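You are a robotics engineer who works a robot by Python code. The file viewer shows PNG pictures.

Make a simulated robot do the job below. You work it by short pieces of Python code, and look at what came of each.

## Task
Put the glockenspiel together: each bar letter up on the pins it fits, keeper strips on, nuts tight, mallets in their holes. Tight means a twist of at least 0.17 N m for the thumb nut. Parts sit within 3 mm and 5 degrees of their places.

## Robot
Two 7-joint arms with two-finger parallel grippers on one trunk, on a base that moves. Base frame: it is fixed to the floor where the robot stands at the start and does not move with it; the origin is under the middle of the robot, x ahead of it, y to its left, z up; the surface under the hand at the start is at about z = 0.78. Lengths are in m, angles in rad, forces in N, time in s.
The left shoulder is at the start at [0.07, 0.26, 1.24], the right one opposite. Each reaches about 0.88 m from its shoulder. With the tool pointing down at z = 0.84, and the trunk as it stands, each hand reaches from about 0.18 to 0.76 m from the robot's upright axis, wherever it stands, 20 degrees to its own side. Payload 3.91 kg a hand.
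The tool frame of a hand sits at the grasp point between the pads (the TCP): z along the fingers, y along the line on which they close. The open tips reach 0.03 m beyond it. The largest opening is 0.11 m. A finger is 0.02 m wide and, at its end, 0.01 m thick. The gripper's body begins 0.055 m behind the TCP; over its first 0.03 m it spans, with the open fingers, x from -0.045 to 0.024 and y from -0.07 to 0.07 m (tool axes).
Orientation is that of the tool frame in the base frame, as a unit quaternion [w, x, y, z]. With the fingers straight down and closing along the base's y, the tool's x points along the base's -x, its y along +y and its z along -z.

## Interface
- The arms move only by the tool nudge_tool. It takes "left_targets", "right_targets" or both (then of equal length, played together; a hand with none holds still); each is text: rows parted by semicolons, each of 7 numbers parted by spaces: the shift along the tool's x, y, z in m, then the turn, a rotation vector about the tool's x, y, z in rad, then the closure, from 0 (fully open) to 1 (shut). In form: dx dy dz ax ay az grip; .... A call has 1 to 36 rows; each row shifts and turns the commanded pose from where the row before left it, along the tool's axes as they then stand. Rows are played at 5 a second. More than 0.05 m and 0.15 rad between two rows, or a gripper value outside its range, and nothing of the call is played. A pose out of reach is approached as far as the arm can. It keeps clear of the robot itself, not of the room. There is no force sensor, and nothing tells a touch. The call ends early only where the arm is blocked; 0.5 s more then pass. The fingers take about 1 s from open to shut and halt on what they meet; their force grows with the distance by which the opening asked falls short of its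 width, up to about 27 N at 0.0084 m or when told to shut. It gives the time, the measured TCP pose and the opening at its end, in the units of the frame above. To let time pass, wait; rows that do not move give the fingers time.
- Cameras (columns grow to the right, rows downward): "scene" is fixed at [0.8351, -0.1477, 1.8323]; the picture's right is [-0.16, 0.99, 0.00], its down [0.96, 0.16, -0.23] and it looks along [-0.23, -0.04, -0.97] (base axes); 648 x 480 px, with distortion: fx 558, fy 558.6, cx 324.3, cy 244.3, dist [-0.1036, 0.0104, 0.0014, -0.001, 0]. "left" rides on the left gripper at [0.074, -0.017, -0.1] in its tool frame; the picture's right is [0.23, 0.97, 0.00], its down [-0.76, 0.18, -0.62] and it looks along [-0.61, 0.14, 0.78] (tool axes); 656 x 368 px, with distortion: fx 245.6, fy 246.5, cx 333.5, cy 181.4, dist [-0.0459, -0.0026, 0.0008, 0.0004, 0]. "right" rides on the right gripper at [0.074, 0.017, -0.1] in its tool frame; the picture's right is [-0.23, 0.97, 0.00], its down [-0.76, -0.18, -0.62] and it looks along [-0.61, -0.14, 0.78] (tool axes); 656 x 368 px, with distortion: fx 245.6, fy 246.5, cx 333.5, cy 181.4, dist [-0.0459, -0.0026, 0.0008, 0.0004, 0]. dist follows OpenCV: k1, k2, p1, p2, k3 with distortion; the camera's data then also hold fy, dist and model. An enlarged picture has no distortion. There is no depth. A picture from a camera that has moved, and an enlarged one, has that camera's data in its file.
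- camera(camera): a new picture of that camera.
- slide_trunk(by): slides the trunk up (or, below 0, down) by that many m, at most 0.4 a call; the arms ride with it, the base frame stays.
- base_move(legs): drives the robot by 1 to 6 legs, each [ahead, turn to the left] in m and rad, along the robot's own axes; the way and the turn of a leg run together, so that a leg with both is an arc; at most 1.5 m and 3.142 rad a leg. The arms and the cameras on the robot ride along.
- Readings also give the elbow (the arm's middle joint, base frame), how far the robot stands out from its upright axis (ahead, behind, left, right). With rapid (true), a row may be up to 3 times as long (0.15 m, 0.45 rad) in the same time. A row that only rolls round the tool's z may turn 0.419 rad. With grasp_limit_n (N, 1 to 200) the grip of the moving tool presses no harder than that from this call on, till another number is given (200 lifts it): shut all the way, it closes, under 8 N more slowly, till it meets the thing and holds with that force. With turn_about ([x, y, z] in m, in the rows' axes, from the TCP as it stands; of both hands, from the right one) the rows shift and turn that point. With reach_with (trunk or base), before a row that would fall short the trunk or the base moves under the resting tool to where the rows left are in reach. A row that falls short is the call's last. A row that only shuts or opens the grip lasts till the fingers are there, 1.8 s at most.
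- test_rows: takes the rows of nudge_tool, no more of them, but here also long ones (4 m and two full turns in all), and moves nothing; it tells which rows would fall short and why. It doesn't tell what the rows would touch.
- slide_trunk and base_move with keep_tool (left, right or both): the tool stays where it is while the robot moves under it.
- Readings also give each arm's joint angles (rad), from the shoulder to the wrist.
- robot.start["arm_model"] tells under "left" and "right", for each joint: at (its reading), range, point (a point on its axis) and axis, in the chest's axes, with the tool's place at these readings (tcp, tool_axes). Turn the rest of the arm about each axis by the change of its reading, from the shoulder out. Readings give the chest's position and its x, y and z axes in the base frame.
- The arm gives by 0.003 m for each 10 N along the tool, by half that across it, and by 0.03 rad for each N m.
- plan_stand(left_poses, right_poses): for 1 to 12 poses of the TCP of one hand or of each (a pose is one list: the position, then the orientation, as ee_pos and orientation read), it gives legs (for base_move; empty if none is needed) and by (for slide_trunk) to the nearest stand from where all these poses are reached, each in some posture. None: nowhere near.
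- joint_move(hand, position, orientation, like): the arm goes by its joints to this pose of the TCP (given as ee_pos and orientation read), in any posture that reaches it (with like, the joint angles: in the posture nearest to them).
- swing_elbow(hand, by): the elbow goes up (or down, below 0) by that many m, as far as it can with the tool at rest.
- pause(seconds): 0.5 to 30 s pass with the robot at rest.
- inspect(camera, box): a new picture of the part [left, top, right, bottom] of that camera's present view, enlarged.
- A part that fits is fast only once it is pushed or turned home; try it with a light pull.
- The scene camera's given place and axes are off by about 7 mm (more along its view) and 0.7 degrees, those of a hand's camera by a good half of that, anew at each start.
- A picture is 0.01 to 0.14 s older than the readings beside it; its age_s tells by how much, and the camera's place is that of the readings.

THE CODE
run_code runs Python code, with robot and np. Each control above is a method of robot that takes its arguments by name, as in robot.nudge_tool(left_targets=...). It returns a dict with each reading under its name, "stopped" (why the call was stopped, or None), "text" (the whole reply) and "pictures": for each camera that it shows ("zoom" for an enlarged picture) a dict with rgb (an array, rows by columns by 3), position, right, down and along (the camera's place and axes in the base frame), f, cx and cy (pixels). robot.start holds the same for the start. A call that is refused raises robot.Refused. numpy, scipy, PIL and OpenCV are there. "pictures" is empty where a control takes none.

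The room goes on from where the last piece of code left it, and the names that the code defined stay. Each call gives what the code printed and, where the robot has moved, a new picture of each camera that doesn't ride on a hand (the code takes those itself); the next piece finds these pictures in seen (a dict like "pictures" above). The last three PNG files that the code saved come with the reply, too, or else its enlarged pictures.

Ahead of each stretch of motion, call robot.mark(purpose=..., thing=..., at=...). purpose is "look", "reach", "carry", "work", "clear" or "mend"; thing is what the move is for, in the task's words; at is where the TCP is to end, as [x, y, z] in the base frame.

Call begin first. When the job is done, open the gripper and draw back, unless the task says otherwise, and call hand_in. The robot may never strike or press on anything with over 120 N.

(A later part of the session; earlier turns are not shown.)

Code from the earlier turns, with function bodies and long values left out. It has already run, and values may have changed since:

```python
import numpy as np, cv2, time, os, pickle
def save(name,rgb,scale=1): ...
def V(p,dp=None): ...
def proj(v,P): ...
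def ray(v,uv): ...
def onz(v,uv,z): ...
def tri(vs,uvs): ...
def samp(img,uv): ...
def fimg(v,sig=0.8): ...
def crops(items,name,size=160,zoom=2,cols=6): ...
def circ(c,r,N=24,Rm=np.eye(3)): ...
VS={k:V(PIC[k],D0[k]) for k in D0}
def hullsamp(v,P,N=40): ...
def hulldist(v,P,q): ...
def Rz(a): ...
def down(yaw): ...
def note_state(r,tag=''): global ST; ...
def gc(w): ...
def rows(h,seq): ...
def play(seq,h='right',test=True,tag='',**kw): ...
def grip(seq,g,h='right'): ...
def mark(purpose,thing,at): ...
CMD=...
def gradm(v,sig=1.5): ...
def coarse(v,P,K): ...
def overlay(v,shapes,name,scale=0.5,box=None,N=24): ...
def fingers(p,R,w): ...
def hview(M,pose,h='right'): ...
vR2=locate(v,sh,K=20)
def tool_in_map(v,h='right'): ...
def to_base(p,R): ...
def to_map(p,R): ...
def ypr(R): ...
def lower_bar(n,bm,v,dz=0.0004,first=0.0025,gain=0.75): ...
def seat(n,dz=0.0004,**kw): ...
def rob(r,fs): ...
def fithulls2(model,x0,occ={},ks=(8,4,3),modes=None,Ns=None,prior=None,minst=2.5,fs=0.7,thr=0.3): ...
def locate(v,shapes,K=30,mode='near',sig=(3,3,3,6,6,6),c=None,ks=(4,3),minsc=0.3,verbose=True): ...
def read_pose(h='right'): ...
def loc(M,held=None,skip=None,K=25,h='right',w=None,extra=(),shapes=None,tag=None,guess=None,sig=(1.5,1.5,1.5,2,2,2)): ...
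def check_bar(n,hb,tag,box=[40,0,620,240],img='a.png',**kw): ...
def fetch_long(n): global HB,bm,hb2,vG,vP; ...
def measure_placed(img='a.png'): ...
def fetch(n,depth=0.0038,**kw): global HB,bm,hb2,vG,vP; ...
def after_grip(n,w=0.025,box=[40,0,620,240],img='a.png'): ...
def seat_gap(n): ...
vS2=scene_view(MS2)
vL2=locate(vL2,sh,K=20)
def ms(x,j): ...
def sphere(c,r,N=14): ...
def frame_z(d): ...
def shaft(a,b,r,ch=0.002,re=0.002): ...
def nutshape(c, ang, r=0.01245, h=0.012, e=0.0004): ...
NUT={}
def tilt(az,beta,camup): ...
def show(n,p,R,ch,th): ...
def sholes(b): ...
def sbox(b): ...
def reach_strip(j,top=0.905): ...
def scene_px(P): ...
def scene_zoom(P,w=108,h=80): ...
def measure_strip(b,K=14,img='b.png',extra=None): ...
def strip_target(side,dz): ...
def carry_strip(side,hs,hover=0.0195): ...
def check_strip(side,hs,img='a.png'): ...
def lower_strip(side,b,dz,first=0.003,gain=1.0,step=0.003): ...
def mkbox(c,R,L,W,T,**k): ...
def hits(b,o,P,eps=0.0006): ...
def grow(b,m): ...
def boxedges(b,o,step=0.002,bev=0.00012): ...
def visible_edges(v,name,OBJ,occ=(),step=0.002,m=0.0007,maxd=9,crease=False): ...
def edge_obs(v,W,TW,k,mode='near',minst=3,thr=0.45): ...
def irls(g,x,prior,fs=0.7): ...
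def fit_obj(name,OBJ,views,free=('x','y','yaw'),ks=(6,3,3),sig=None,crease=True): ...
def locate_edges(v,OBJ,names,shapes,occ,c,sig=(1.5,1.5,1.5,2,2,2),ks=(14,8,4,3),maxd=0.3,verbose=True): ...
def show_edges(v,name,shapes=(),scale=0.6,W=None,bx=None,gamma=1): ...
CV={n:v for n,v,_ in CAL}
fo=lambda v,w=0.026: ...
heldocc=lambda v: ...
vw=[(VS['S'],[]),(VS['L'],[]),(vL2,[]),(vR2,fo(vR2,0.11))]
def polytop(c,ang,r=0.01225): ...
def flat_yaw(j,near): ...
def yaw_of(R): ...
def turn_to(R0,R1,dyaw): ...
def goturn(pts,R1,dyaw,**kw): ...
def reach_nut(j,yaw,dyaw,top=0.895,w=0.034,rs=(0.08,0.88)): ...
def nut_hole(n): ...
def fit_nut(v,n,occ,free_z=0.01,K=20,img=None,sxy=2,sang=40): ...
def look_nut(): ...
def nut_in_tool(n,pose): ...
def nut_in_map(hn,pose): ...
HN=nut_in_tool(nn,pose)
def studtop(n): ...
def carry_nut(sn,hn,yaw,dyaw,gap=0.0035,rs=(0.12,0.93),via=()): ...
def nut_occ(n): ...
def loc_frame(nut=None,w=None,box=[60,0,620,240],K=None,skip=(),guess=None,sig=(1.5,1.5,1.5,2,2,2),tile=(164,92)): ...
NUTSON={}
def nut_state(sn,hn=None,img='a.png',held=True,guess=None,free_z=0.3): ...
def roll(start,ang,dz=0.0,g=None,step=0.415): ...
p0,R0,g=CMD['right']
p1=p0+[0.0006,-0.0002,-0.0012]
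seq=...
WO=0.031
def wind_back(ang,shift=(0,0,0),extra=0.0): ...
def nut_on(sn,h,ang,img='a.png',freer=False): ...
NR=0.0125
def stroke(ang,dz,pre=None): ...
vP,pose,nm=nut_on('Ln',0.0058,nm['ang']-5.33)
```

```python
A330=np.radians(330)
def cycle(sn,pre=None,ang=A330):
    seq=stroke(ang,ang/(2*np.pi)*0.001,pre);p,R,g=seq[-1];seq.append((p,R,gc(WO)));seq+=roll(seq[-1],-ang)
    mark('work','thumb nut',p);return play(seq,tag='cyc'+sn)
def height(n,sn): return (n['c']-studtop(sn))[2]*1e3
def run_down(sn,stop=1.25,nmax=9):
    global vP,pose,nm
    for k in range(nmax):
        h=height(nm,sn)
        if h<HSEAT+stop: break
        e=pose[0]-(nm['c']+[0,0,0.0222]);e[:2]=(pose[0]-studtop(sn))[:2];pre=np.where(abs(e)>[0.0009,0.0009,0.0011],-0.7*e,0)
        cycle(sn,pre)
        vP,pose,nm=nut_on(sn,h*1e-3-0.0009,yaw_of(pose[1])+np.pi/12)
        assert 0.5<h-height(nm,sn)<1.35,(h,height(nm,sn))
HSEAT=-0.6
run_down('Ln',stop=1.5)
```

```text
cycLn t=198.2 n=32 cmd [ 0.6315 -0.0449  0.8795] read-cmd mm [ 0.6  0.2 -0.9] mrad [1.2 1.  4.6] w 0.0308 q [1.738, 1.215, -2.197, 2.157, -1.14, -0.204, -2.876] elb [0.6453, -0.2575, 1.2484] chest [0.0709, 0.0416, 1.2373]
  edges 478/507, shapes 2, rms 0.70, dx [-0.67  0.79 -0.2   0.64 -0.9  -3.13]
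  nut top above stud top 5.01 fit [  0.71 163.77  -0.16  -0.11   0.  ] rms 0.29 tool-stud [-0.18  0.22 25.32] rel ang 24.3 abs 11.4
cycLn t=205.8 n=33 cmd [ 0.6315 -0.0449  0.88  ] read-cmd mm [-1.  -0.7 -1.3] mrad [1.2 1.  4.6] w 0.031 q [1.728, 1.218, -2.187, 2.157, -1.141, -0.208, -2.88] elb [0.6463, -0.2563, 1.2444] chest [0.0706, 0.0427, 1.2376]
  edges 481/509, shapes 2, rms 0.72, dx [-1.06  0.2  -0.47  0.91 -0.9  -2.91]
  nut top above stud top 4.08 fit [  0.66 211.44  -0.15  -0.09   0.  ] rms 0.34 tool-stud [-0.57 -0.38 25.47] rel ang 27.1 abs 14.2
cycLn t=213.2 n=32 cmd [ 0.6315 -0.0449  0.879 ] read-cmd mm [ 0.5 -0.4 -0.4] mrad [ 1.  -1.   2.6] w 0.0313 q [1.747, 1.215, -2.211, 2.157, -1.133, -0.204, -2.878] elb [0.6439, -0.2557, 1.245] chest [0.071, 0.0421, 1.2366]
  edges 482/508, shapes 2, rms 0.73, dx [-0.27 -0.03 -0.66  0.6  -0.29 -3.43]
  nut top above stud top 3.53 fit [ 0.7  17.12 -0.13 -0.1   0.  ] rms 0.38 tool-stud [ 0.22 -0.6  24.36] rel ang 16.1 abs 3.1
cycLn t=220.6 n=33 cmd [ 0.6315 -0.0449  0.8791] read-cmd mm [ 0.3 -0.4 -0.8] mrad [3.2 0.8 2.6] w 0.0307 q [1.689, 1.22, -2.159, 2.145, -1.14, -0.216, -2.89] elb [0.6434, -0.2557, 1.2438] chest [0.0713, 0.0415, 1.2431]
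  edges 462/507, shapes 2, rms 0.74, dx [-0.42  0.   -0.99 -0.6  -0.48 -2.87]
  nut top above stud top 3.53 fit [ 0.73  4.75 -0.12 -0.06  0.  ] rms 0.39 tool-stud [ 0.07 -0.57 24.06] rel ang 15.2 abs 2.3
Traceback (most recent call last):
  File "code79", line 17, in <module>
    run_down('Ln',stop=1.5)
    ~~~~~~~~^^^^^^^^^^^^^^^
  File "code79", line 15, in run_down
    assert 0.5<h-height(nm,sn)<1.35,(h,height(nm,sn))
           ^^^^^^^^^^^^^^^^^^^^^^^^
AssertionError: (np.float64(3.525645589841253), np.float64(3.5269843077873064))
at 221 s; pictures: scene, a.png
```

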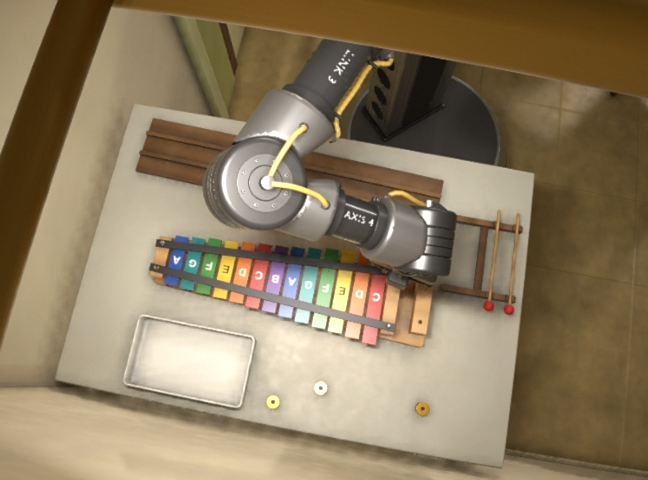

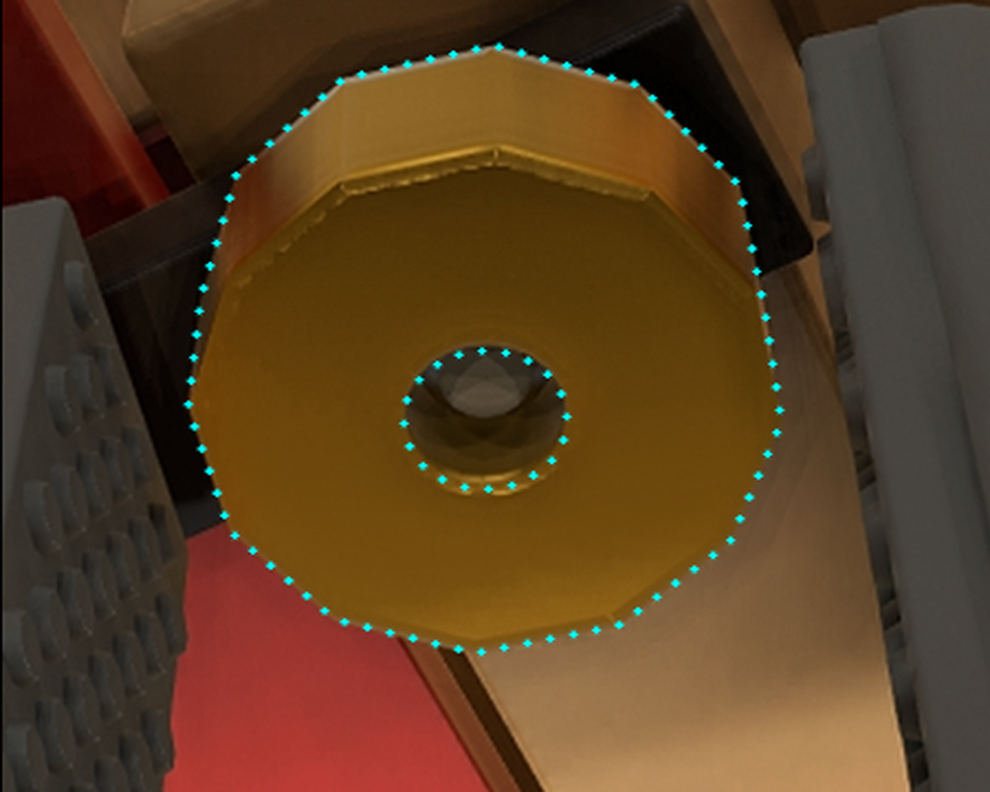

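```python
# table height from its near right corner, seen by the scene and hand cameras
it=[(VS['S'],np.array((93,38))/0.6,None),(vw,np.array((803.,597)),None)] if isinstance(vw,dict) else []
g=CV['gE5'];gF=CV['gF4']
print('corner',tri([VS['S'],g],[np.array((93,38))/0.6,np.array((944,405))/0.45]),tri([VS['S'],gF],[np.array((93,38))/0.6,np.array((835,421))/0.45]))
print('far corner',tri([vS2,vS2],[np.array((690,218))/0.9]*2) if 0 else '')
n=NUT[3];it=[]
for v in(vL2,vR2,VS['L']): it.append((v,proj(v,n['c']-[0,0,0.006]),np.r_[proj(v,circ(n['c']-[0,0,0.014],0.0125,24))]))
n=NUT[0];it.append((vL2,proj(vL2,n['c']-[0,0,0.006]),None))
zz=robot.inspect(camera='right',box=[500,140,609,201])['pictures']['zoom'];save('b.png',zz['rgb'],2)
crops(it,'a.png',size=190,zoom=2,cols=4)
```

```text
corner [ 0.3476 -0.6302  0.7809] [ 0.3466 -0.6314  0.7793]
far corner
at 221 s; pictures: b.png, a.png
```

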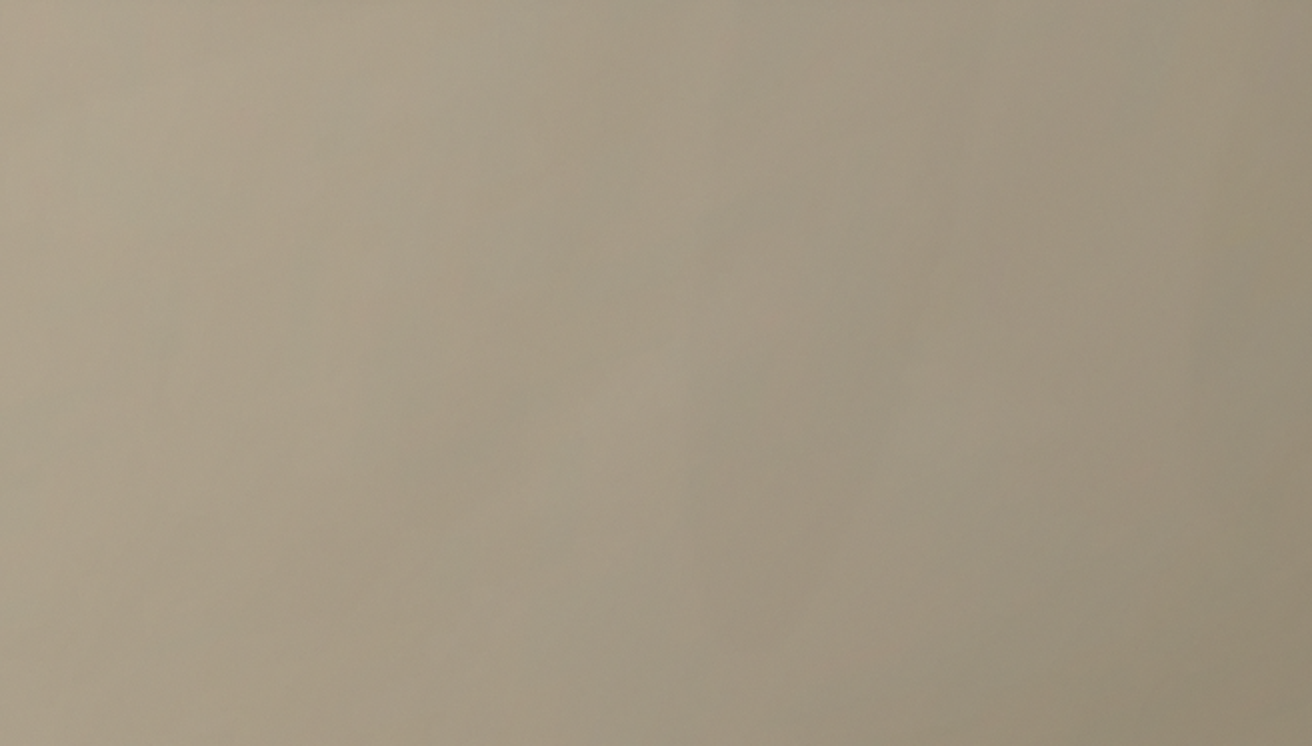

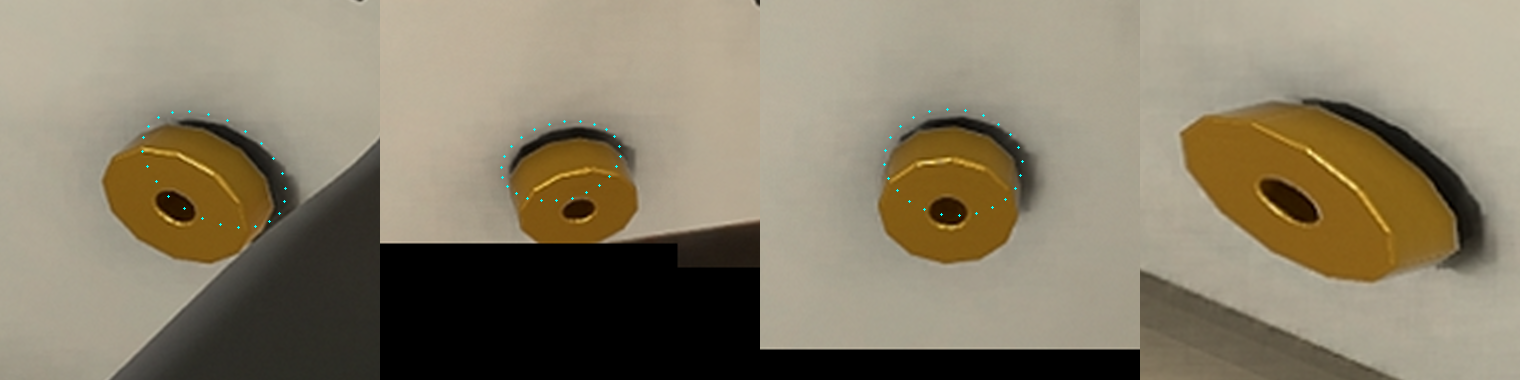

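```python
HSEAT=3.53
def yaw_lag(pose): return ((yaw_of(to_base(*pose)[1])-yaw_of(CMD['right'][1])+np.pi)%(2*np.pi)-np.pi)*1e3
print('lag before',yaw_lag(pose))
p,R,g=CMD['right'];p=p+[0,0,0.001];mark('work','thumb nut',p)
seq=[(p,R,g),(p,R,1.0)];seq+=roll(seq[-1],0.35,step=0.12)
play(seq,tag='twist',grasp_limit_n=20)
vP,pose,n1=nut_on('Ln',0.0035,nm['ang'],img='a.png');print('lag gripping',yaw_lag(pose))
play(grip([],gc(WO)),tag='open',test=False)
vP,pose,n2=nut_on('Ln',0.0035,n1['ang'],img='b.png');print('lag open',yaw_lag(pose))
```

```text
lag before -0.30163574899155776
twist t=222.5 n=5 cmd [ 0.6315 -0.0449  0.8801] read-cmd mm [ 0.   0.1 -1.2] mrad [8.  2.8 7.3] w 0.0236 q [1.672, 1.225, -2.129, 2.147, -1.152, -0.216, -2.548] elb [0.644, -0.2587, 1.2423] chest [0.0712, 0.0418, 1.2431]
  edges 351/368, shapes 2, rms 0.64, dx [-0.6   0.21 -1.42 -0.75 -1.28  0.52]
  nut top above stud top 3.72 fit [ 0.57 -4.04 -0.15 -0.15 -0.  ] rms 0.35 tool-stud [-0.11 -0.36 24.63] rel ang 4.6 abs 2.0
lag gripping 7.868853571550982
open t=223.3 n=1 cmd [ 0.6315 -0.0449  0.8801] read-cmd mm [ 0.3 -0.  -1.5] mrad [ 1.7  2.6 -4.7] w 0.0304 q [1.67, 1.225, -2.129, 2.145, -1.15, -0.216, -2.538] elb [0.644, -0.2587, 1.2423] chest [0.0712, 0.0417, 1.2431]
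  edges 344/353, shapes 2, rms 0.62, dx [-0.23  0.36 -1.8   0.54 -2.14  0.18]
  nut top above stud top 3.60 fit [ 0.45  0.22 -0.03 -0.01 -0.  ] rms 0.38 tool-stud [ 0.27 -0.21 24.26] rel ang 5.3 abs 2.1
lag open -4.56221934729184
at 223 s; pictures: scene, a.png, b.png
```

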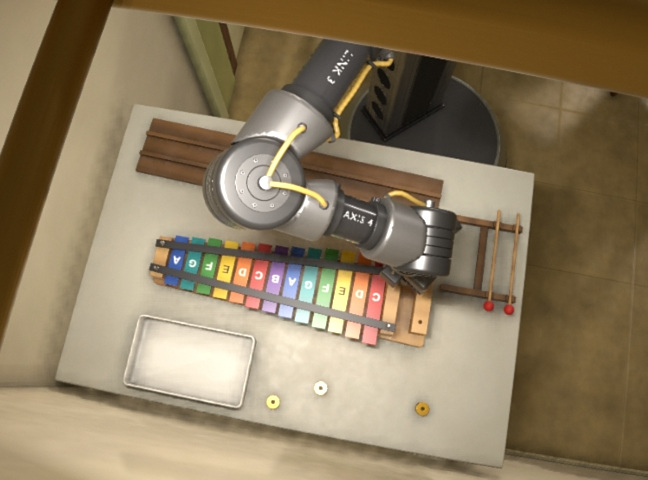

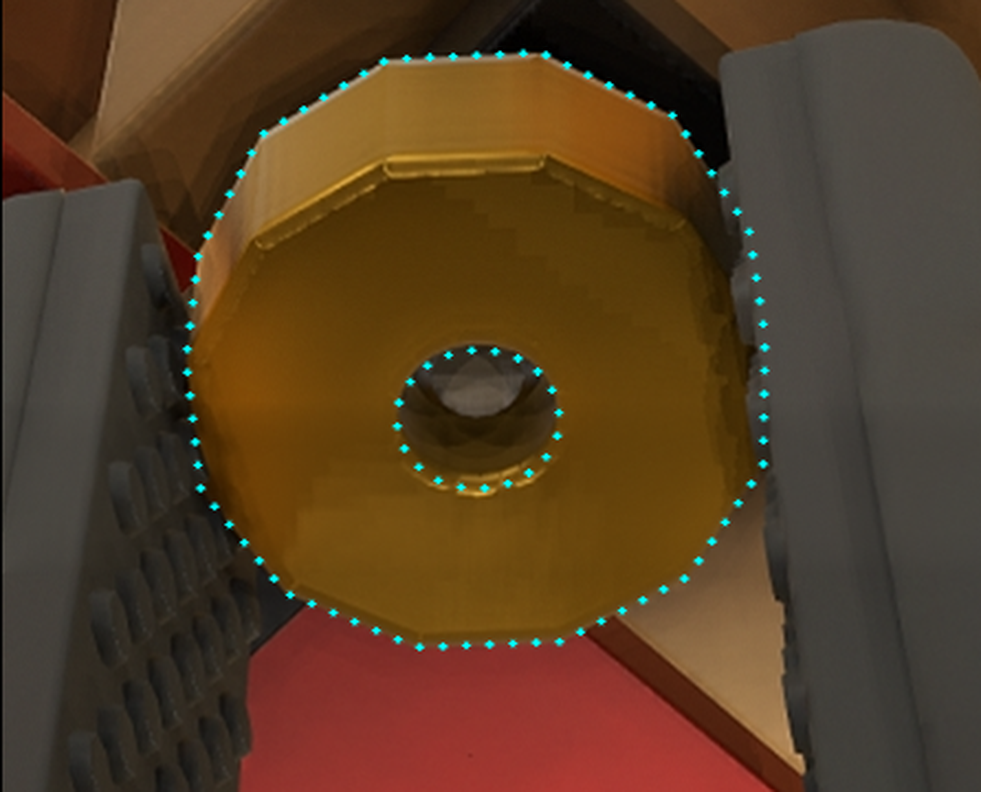

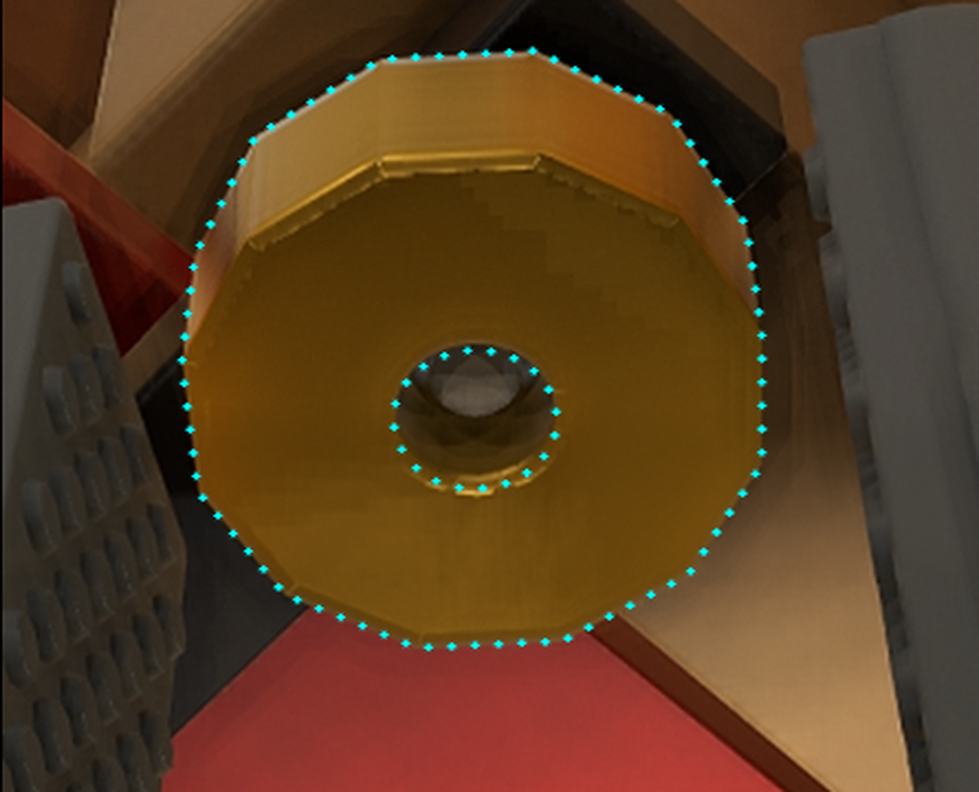

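```python
p,R,g=CMD['right'];mark('work','thumb nut',p)
seq=[(p,R,1.0)];seq+=roll(seq[-1],0.52,step=0.2)
play(seq,tag='twist',grasp_limit_n=200)
vP,pose,n1=nut_on('Ln',0.0035,n2['ang'],img='a.png',freer=True);print('lag gripping',yaw_lag(pose))
```

```text
twist t=225.0 n=4 cmd [ 0.6315 -0.0449  0.8801] read-cmd mm [-0.7  0.4 -1.8] mrad [ 4.7  2.6 -0.9] w 0.0229 q [1.672, 1.225, -2.131, 2.145, -1.15, -0.215, -2.021] elb [0.644, -0.2587, 1.2423] chest [0.071, 0.0417, 1.2436]
  edges 322/325, shapes 3, rms 0.84, dx [-0.32  0.07 -1.11 -0.22  1.47 -1.49]
  nut top above stud top 3.60 fit [  0.45 522.19  -0.03  -0.01   0.01] rms 1.06 tool-stud [ 0.17 -0.5  24.95] rel ang 4.9 abs 2.0
lag gripping -2.3675695935247987
at 225 s; pictures: scene, a.png
```

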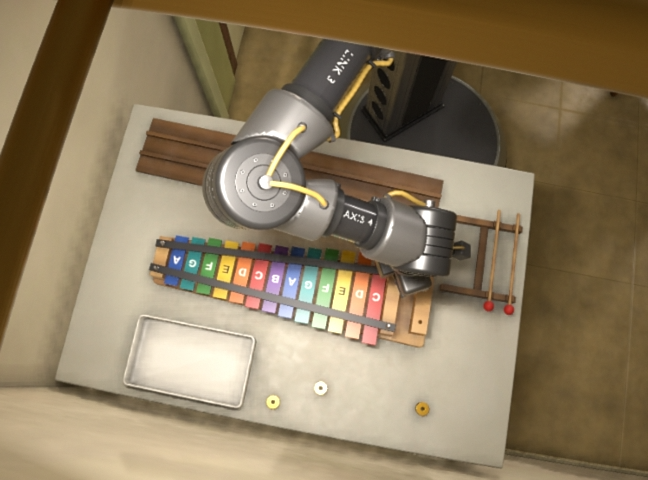

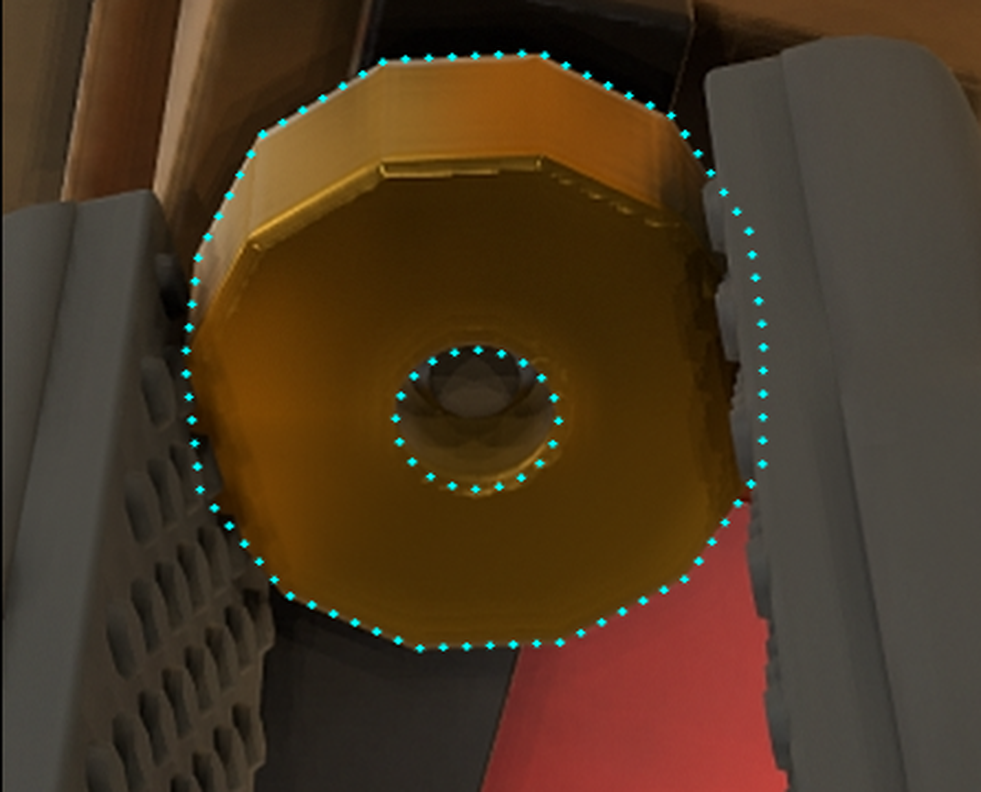

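```python
seq=roll(CMD['right'],0.22,step=0.12)
play(seq,tag='twist')
vP,pose,n3=nut_on('Ln',0.0035,n2['ang'],img='a.png',freer=True);print('lag gripping',yaw_lag(pose))
```

```text
twist t=225.7 n=2 cmd [ 0.6315 -0.0449  0.8801] read-cmd mm [-0.8  0.4 -1.8] mrad [ 1.3  7.2 13.2] w 0.0226 q [1.66, 1.225, -2.114, 2.145, -1.161, -0.215, -1.815] elb [0.6432, -0.2563, 1.2406] chest [0.0715, 0.0413, 1.2435]
  edges 354/385, shapes 3, rms 0.60, dx [-0.44  0.3  -0.83  1.66  0.58 -0.76]
  nut top above stud top 3.30 fit [  0.15 127.54  -0.02  -0.     0.13] rms 1.23 tool-stud [ 0.05 -0.28 25.23] rel ang 24.1 abs 9.4
lag gripping 12.427688673985138
at 226 s; pictures: scene, a.png
```

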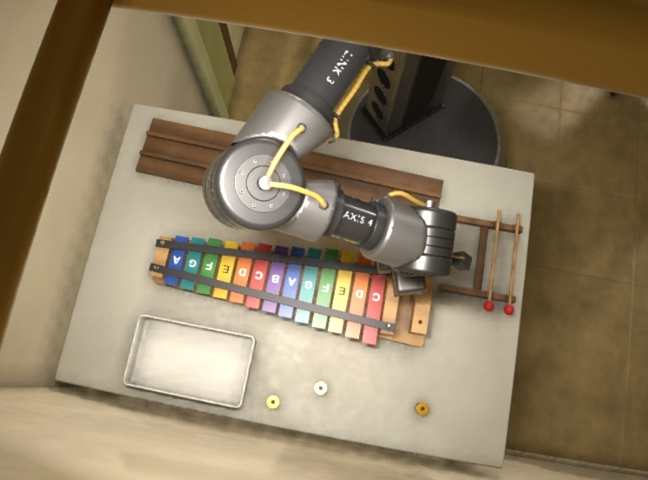

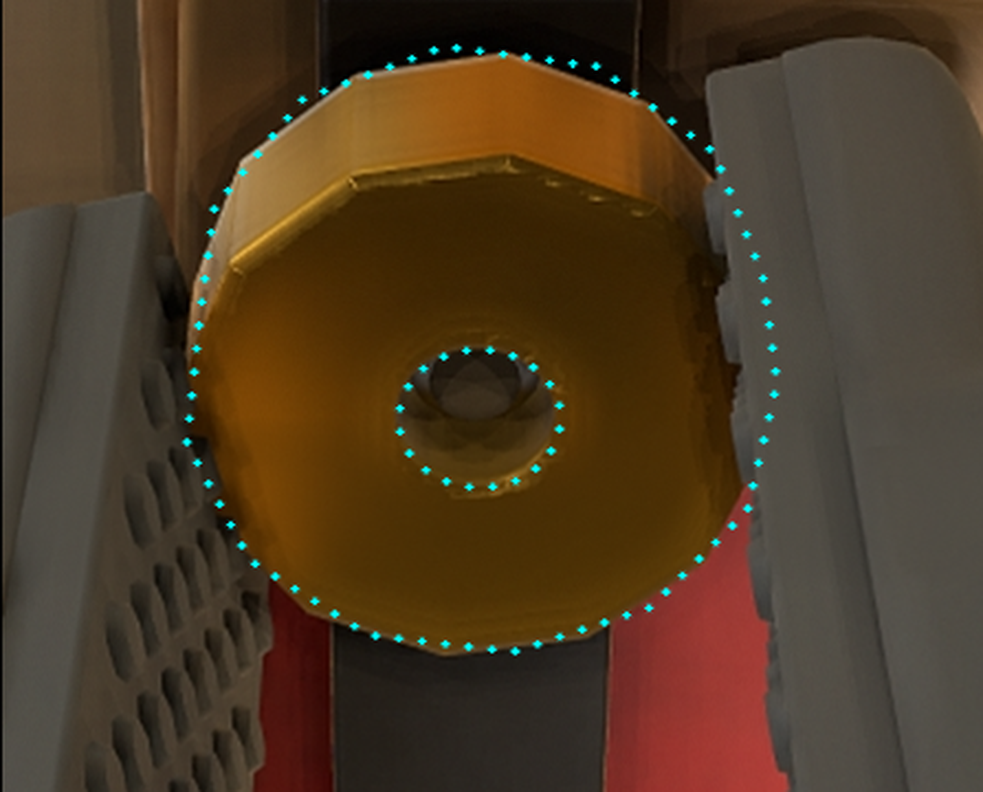

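```python
def nut_on(sn,h,ang=None,img='a.png',v=None,**_):
    g=dict(c=studtop(sn)+[0,0,h],ang=0.);v=loc_frame(nut=lambda pose:g) if v is None else v;pose=tool_in_map(v)
    Mz=look_nut();vz=dict(V(Mz),R=v['R'],t=v['t']);occ=fingers(*pose,ST['right_grip_width'])[:2];fimg(vz)
    # coarse search over height and angle on the outline
    gx,gy=gradm(vz,1.2);best_=(-1,)
    for dh in np.arange(-1.5,1.51,0.25):
        for a in np.radians(np.arange(0,30,1.5)):
            uv,n=hullsamp(vz,nutshape(g['c']+[0,0,dh*1e-3],a,NR,0.010,0.0005),100);ok=np.ones(len(uv),bool)
            for O in occ: ok&=hulldist(vz,O,uv)>3
            a_=samp(gx,uv[None])[0];b_=samp(gy,uv[None])[0]
            s_=np.clip(np.linalg.norm(a_*n[:,:1]+b_*n[:,1:],axis=1),0,7)[ok].mean()
            if s_>best_[0]: best_=(s_,dh,a)
    _,dh,a=best_
    mk=lambda x:dict(c=g['c']+np.r_[x[2:4],x[0]]*1e-3,ang=x[1]*1e-3)
    mod=lambda x:[(vz,nutshape(mk(x)['c'],mk(x)['ang'],NR,0.010,0.0005))]
    x,e,Q=fithulls2(mod,[dh,a*1e3,0,0],{id(vz['rgb']):occ},ks=(5,3,3),modes=['max'],Ns=[160],prior=lambda x:x[2:4]/0.1)
    n=mk(x);u=proj(vz,n['c']);w=dict(vz,rgb=(255*(vz['rgb']/255.)**0.7).astype(np.uint8));overlay(w,[mod(x)[0][1]],img,1.6,box=[u[0]-230,u[1]-190,u[0]+230,u[1]+170])
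    print('  nut h %.2f'%height(n,sn),'xy',x[2:].round(2),'rms %.2f'%e,'tool-stud',((pose[0]-studtop(sn))*1e3).round(2),'rel %.1f'%np.degrees((n['ang']-yaw_of(pose[1]))%(np.pi/6)),'abs %.1f'%np.degrees(n['ang']%(np.pi/6)),'lag %.1f'%yaw_lag(pose))
    return v,pose,n
vP,pose,n3=nut_on('Ln',0.0035,v=vP)
show_edges(vP,'b.png',[],0.65)
```

```text
nut h 3.97 xy [-0.25  0.16] rms 0.31 tool-stud [ 0.05 -0.28 25.23] rel 11.0 abs 26.3 lag 12.4
at 226 s; pictures: a.png, b.png
```

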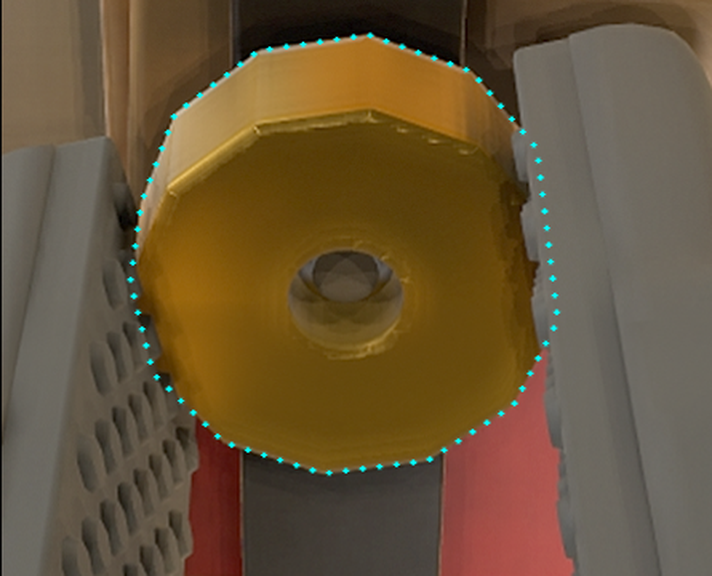

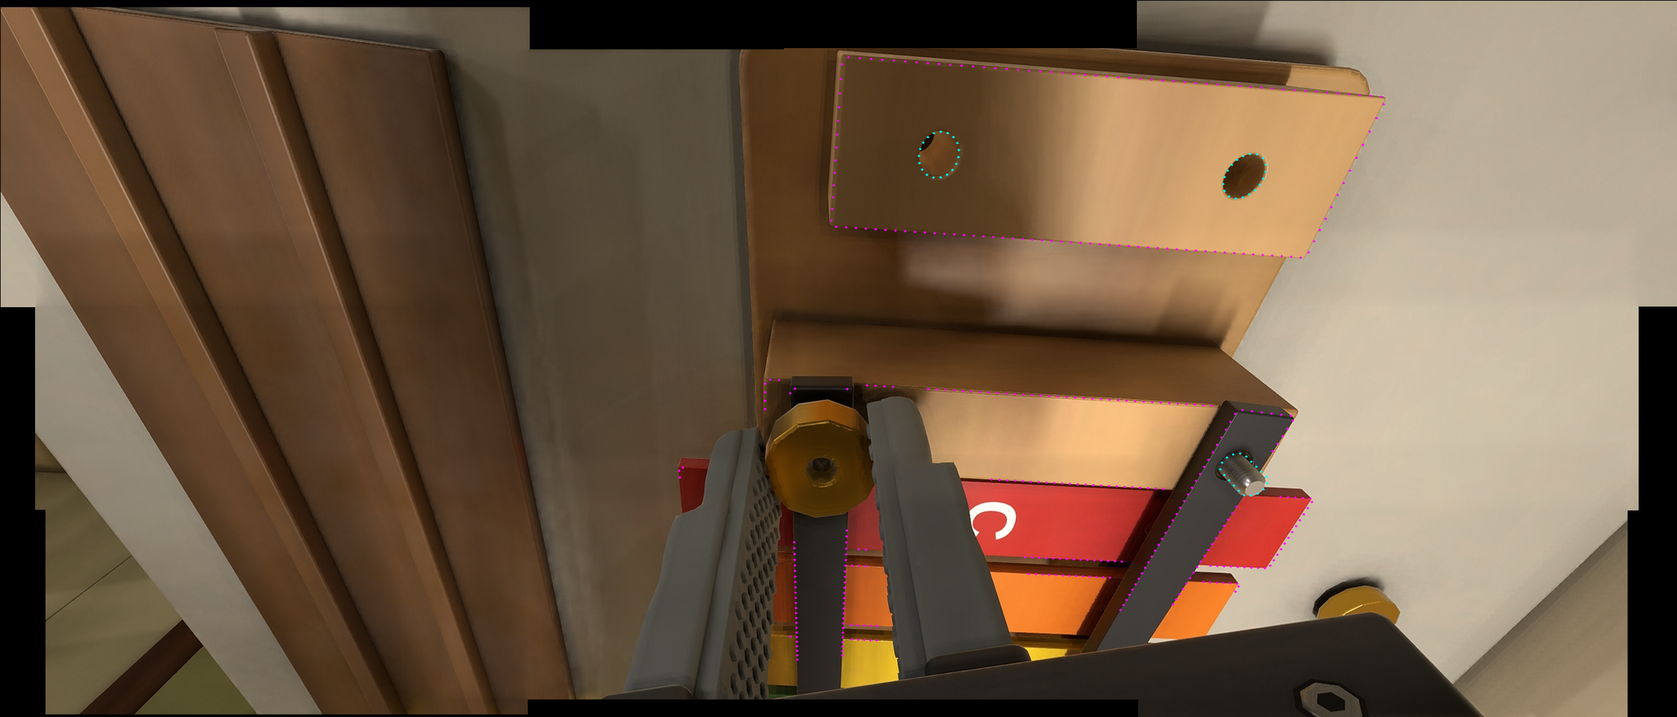

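```python
NUTSON['Ln']=studtop('Ln')+[0,0,0.0036]
mark('clear','thumb nut',CMD['right'][0]);play(grip([],gc(0.034)),tag='release',test=False)
def fit_nut(v,n,occ,free_z=0.01,K=20,img=None,sxy=2,sang=40):
    n0=dict(n);d,sc_=coarse(v,nutshape(n['c'],n['ang'],NR,0.010,0.0005),K);c=onz(v,proj(v,n['c'])+d,n['c'][2])
    def mk(x): return dict(n0,c=n0['c']+x[:3]*1e-3,ang=n0['ang']+x[3]*1e-3)
    mod=lambda x:[(v,nutshape(mk(x)['c'],mk(x)['ang'],NR,0.010,0.0005))]
    x,e,Q=fithulls2(mod,np.r_[(c-n['c'])*1e3,0],{id(v['rgb']):occ},ks=(6,4,3),modes=['max'],Ns=[160],prior=lambda x:x/[sxy,sxy,free_z,sang]*1.6)
    print('  nut fit',x.round(2),'rms %.2f'%e,[len(q) for q in Q])
    if img:
        u=proj(v,mk(x)['c']);overlay(dict(v,rgb=(255*(v['rgb']/255.)**0.7).astype(np.uint8)),[P for _,P in mod(x)],img,1.6,box=[u[0]-230,u[1]-190,u[0]+230,u[1]+170])
    return mk(x)
def at_nut(j,img='a.png',w=0.034):
    M=look_nut();pose=to_map(*read_pose());v=hview(M,pose)
    nn=fit_nut(v,NUT[j],fingers(*pose,w)[:2],img=img,free_z=1.0,K=26);hn=nut_in_tool(nn,pose);print('  nut in tool',(hn['c']*1e3).round(2),'rel %.1f'%np.degrees(hn['rel']%(np.pi/6)));return hn
y0=yaw_of(CMD['right'][1]);yw=flat_yaw(3,2.1);print(y0,yw)
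play(reach_nut(3,yw,yw-y0,top=0.903),tag='atN3');print(ST['stands out'])
HN=at_nut(3)
```

```text
release t=226.4 n=1 cmd [ 0.6315 -0.0449  0.8801] read-cmd mm [-0.4 -0.8 -1.4] mrad [3.2 3.2 3.2] w 0.0336 q [1.662, 1.229, -2.112, 2.147, -1.162, -0.215, -1.803] elb [0.6448, -0.2597, 1.2399] chest [0.0713, 0.0416, 1.2436]
1.8285945472977845 1.9639703074438446
atN3 t=229.6 n=14 cmd [0.8604 0.0426 0.8161] read-cmd mm [-1.3 -0.8 -2.4] mrad [ 1.4 -2.6 -2. ] w 0.0336 q [1.487, 0.707, -2.218, 0.88, -0.955, 0.368, -2.489] elb [0.6733, -0.0724, 1.192] chest [0.0704, 0.0425, 1.235]
[0.649, 0.284, 0.323, 0.577]
  nut fit [ 1.35 -0.03  0.79 -0.36] rms 0.13 [160]
  nut in tool [-0.55  1.17 21.41] rel 15.1
at 230 s; pictures: scene, a.png
```

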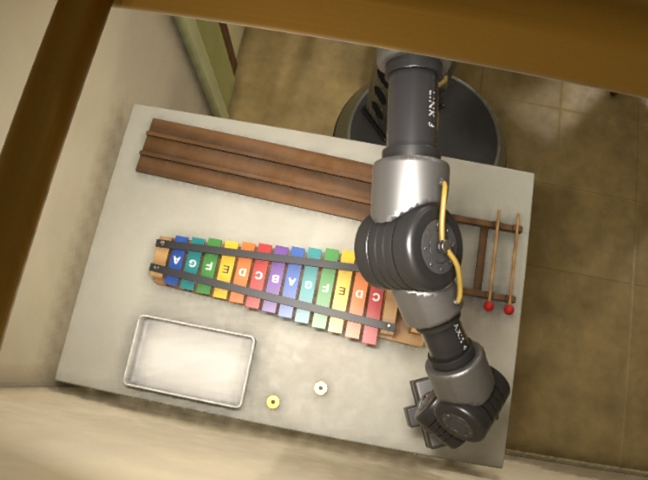

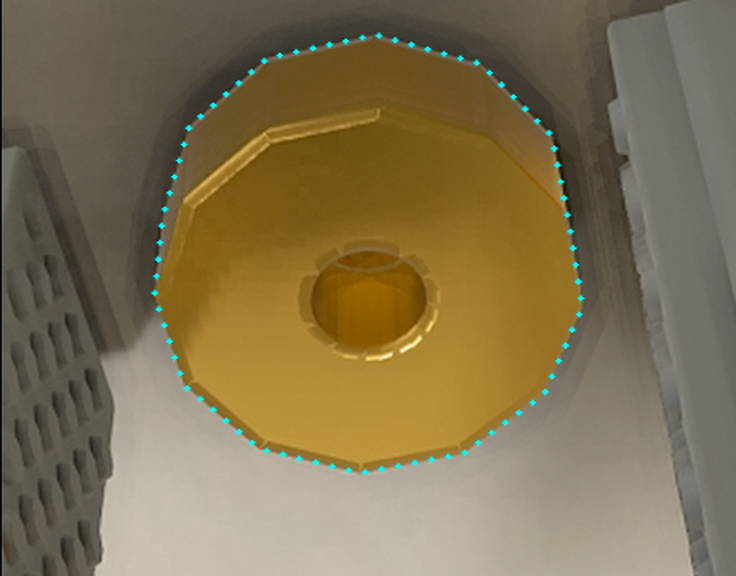

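```python
def grip_nut(j):
    global HN
    mark('reach','thumb nut',CMD['right'][0]);play(grip([],1.0),tag='gripN',grasp_limit_n=200,test=False)
    M=look_nut();pose=to_map(*read_pose());v=hview(M,pose);g=nut_in_map(dict(HN,c=HN['c']*[1,0,1]),pose)
    nn=fit_nut(v,g,fingers(*pose,0.023)[:2],img='b.png',free_z=0.02,K=10);HN=nut_in_tool(nn,pose);print('  nut in tool',(HN['c']*1e3).round(2))
def hover_nut(sn):
    global vP,pose,nm
    vP=loc_frame(nut=lambda pose:nut_in_map(HN,pose));pose=tool_in_map(vP);nm=nut_in_map(HN,pose)
    print('  nut - stud top',((nm['c']-studtop(sn))*1e3).round(2),ypr(pose[1]@down(yaw_of(pose[1])).T))
    show_edges(vP,'a.png',[nutshape(nm['c'],nm['ang'],NR,0.010)],0.65)
grip_nut(3)
play(carry_nut('Lf',HN,2.56,2.56-yw,gap=0.007),tag='hovLf');hover_nut('Lf')
```

```text
gripN t=230.4 n=1 cmd [0.8604 0.0426 0.8161] read-cmd mm [-0.9 -0.8 -2.7] mrad [ 2.5 -1.  -2. ] w 0.0231 q [1.485, 0.705, -2.218, 0.876, -0.953, 0.37, -2.489] elb [0.6733, -0.0724, 1.192] chest [0.0704, 0.0426, 1.235]
  nut fit [ -0.07   0.     0.   -13.38] rms 0.69 [81]
  nut in tool [-0.52 -0.07 21.41]
hovLf t=233.3 n=12 cmd [ 0.7279 -0.0457  0.8925] read-cmd mm [-0.3  0.  -1.4] mrad [0.3 5.1 0.3] w 0.0231 q [1.808, 1.176, -2.215, 1.805, -1.138, -0.005, -2.803] elb [0.6471, -0.2444, 1.2567] chest [0.0708, 0.0428, 1.2352]
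  edges 610/662, shapes 1, rms 0.75, dx [ 0.17  1.12 -1.42 -0.74 -0.07 -0.01]
  nut - stud top [ 0.06  1.11 15.58] [-0.4  5.   0. ]
at 233 s; pictures: scene, b.png, a.png
```

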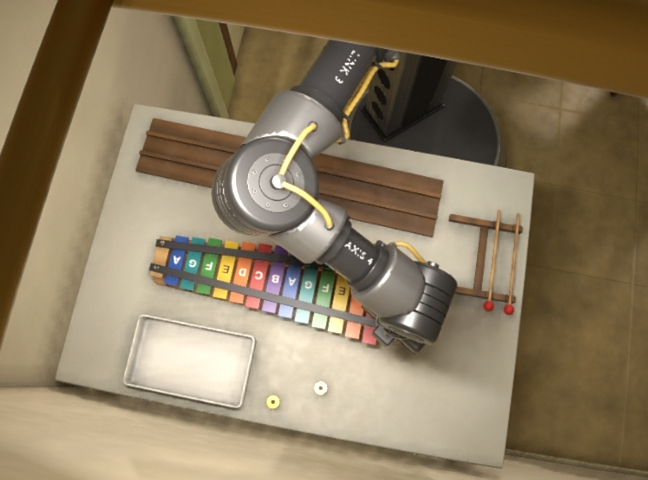

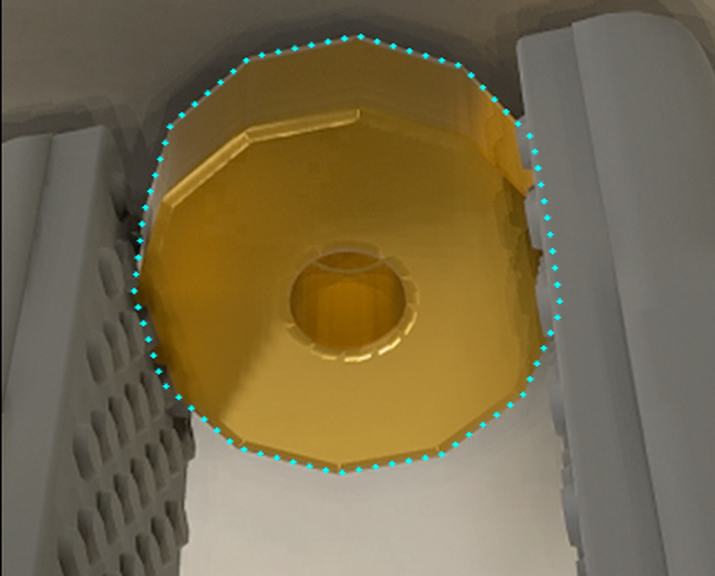

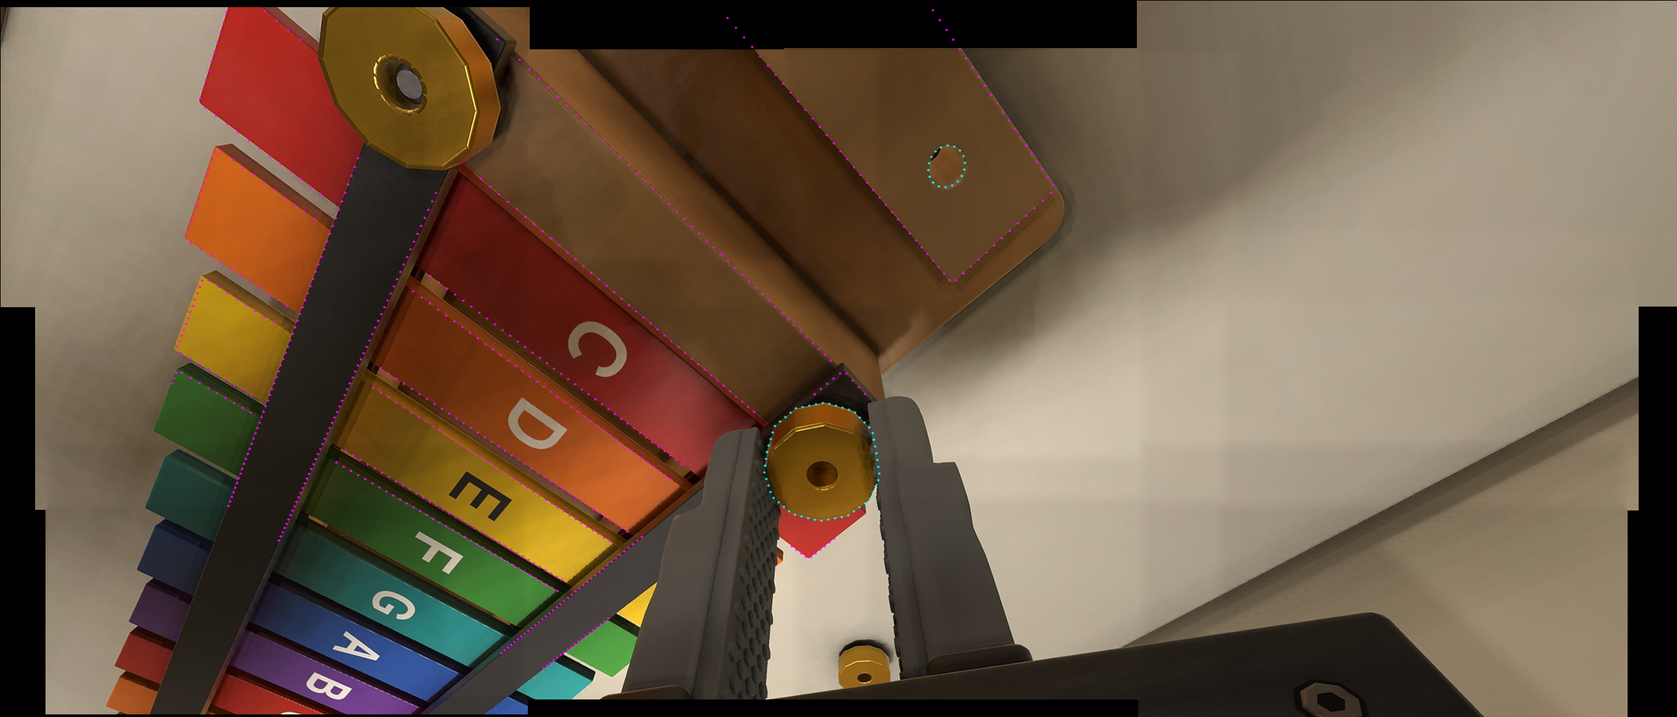

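```python
def set_on(sn,h=6.9):
    global vP,pose,nm
    e=nm['c']-studtop(sn);p0,R0,g=CMD['right'];pe=p0+[-0.85*e[0],-0.85*e[1],h*1e-3-e[2]];mark('work','thumb nut',pe)
    z0=p0[2]-max(0,e[2]-0.0158)
    play([(np.r_[pe[:2],z_],R0,g) for z_ in np.linspace(z0,pe[2],5)],tag='on'+sn)
    vP,pose,nm=nut_state(sn,HN,free_z=0.05)
set_on('Lf')
```

```text
onLf t=234.5 n=5 cmd [ 0.7278 -0.0467  0.8839] read-cmd mm [-0.2 -0.8 -1.5] mrad [0.3 5.1 0.3] w 0.0224 q [1.785, 1.175, -2.217, 1.796, -1.115, -0.014, -2.808] elb [0.6502, -0.2433, 1.2509] chest [0.0706, 0.0427, 1.2352]
  edges 649/706, shapes 1, rms 0.76, dx [ 0.02  0.97 -0.98 -0.07  0.27 -1.36]
  nut fit [   0.26   -0.2     0.02 -100.8 ] rms 0.75 [79]
  nut-stud top [ 0.09 -0.17  7.35] in tool [-0.84 -0.09 21.39] tool-stud [-0.45  0.36 28.74] tilt [0.3 5.3] rel ang 8.5
at 235 s; pictures: scene, a.png
```

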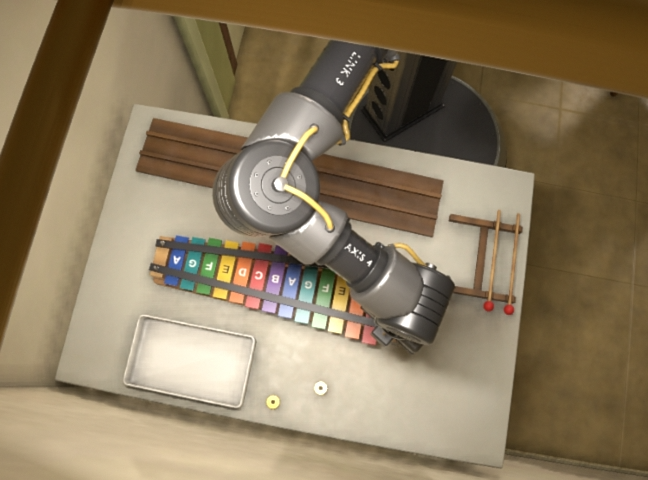

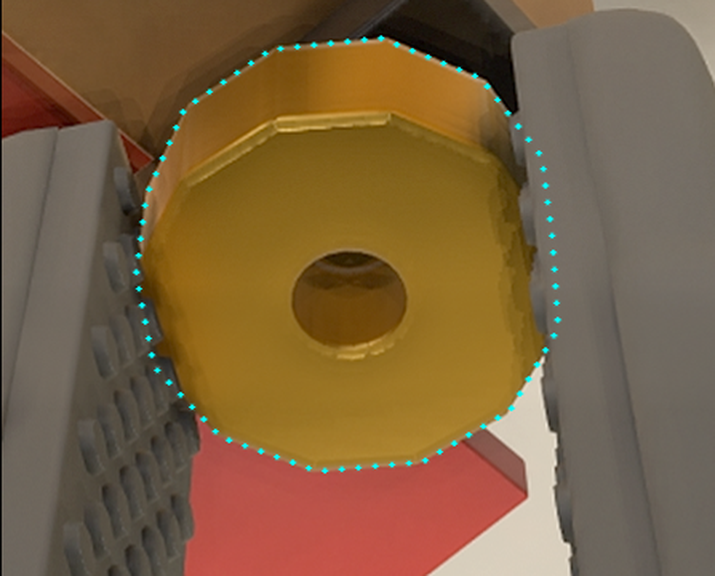

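```python
def first_turn(sn):
    global vP,pose,nm
    ang=2.88-ST['right_joint angles'][6];h=height(nm,sn)
    seq=roll(CMD['right'],ang,dz=ang/(2*np.pi)*0.001+0.0004);p,R,g=seq[-1];seq.append((p,R,gc(WO)));seq+=roll(seq[-1],-A330)
    mark('work','thumb nut',p);play(seq,tag='first'+sn)
    vP,pose,nm=nut_on(sn,h*1e-3-0.0009)
def centre_shift(sn):
    e=pose[0]-(nm['c']+[0,0,0.0215]);e[:2]=(pose[0]-studtop(sn))[:2];return np.where(abs(e)>[0.0008,0.0008,0.0013],-0.7*e,0)
def run_down(sn,stop=1.1,nmax=6):
    global vP,pose,nm
    for k in range(nmax):
        h=height(nm,sn)
        if h<HSEAT+stop: break
        cycle(sn,centre_shift(sn))
        vP,pose,nm=nut_on(sn,h*1e-3-0.0009)
        assert 0.6<h-height(nm,sn)<1.25,(h,height(nm,sn))
first_turn('Lf');run_down('Lf',stop=1.2)
```

```text
firstLf t=241.5 n=31 cmd [ 0.7278 -0.0467  0.8826] read-cmd mm [ 0.4 -0.2 -2.6] mrad [-0.8  1.2 -0.4] w 0.0314 q [1.782, 1.178, -2.208, 1.799, -1.121, -0.019, -2.88] elb [0.6519, -0.2463, 1.2489] chest [0.0715, 0.0427, 1.2318]
  edges 692/748, shapes 1, rms 0.69, dx [-0.33  0.11 -1.31  1.25  0.22 -1.41]
  nut h 6.85 xy [-0.09 -0.08] rms 0.24 tool-stud [-0.8  -0.5  27.11] rel 12.5 abs 13.2 lag -1.8
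cycLf t=249.1 n=32 cmd [ 0.7278 -0.0467  0.8816] read-cmd mm [-0.6 -0.8 -1.7] mrad [-1.3 -0.7 -0.4] w 0.0315 q [1.751, 1.178, -2.189, 1.794, -1.114, -0.031, -2.882] elb [0.6482, -0.2416, 1.2528] chest [0.0709, 0.0414, 1.2381]
  edges 702/755, shapes 1, rms 0.74, dx [-0.75  0.69 -1.76  1.82 -0.19 -3.18]
  nut h 5.96 xy [-0.1 -0.1] rms 0.26 tool-stud [-1.22  0.08 25.74] rel 26.1 abs 26.6 lag -3.6
cycLf t=256.6 n=33 cmd [ 0.7287 -0.0466  0.8819] read-cmd mm [ 0.   0.1 -2.2] mrad [-0.3  3.2  1.5] w 0.0315 q [1.791, 1.175, -2.22, 1.798, -1.115, -0.016, -2.883] elb [0.6494, -0.2415, 1.2492] chest [0.0703, 0.0417, 1.2301]
  edges 696/754, shapes 1, rms 0.70, dx [-0.37  0.26 -2.02  0.57 -2.08  0.22]
  nut h 5.01 xy [-0.07 -0.1 ] rms 0.25 tool-stud [ 0.02 -0.35 25.77] rel 28.0 abs 28.9 lag 1.7
cycLf t=264.4 n=32 cmd [ 0.7287 -0.0466  0.881 ] read-cmd mm [ 0.4  0.9 -2.2] mrad [1.1 0.7 1.5] w 0.0312 q [1.758, 1.175, -2.197, 1.787, -1.112, -0.024, -2.885] elb [0.6491, -0.242, 1.2477] chest [0.0712, 0.0419, 1.2348]
  edges 706/757, shapes 1, rms 0.70, dx [-0.65  0.78 -2.27 -0.42  0.79 -2.83]
  nut h 4.18 xy [-0.13 -0.11] rms 0.24 tool-stud [-0.26  0.16 24.6 ] rel 30.0 abs 0.7 lag -1.3
at 264 s; pictures: scene, a.png
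```

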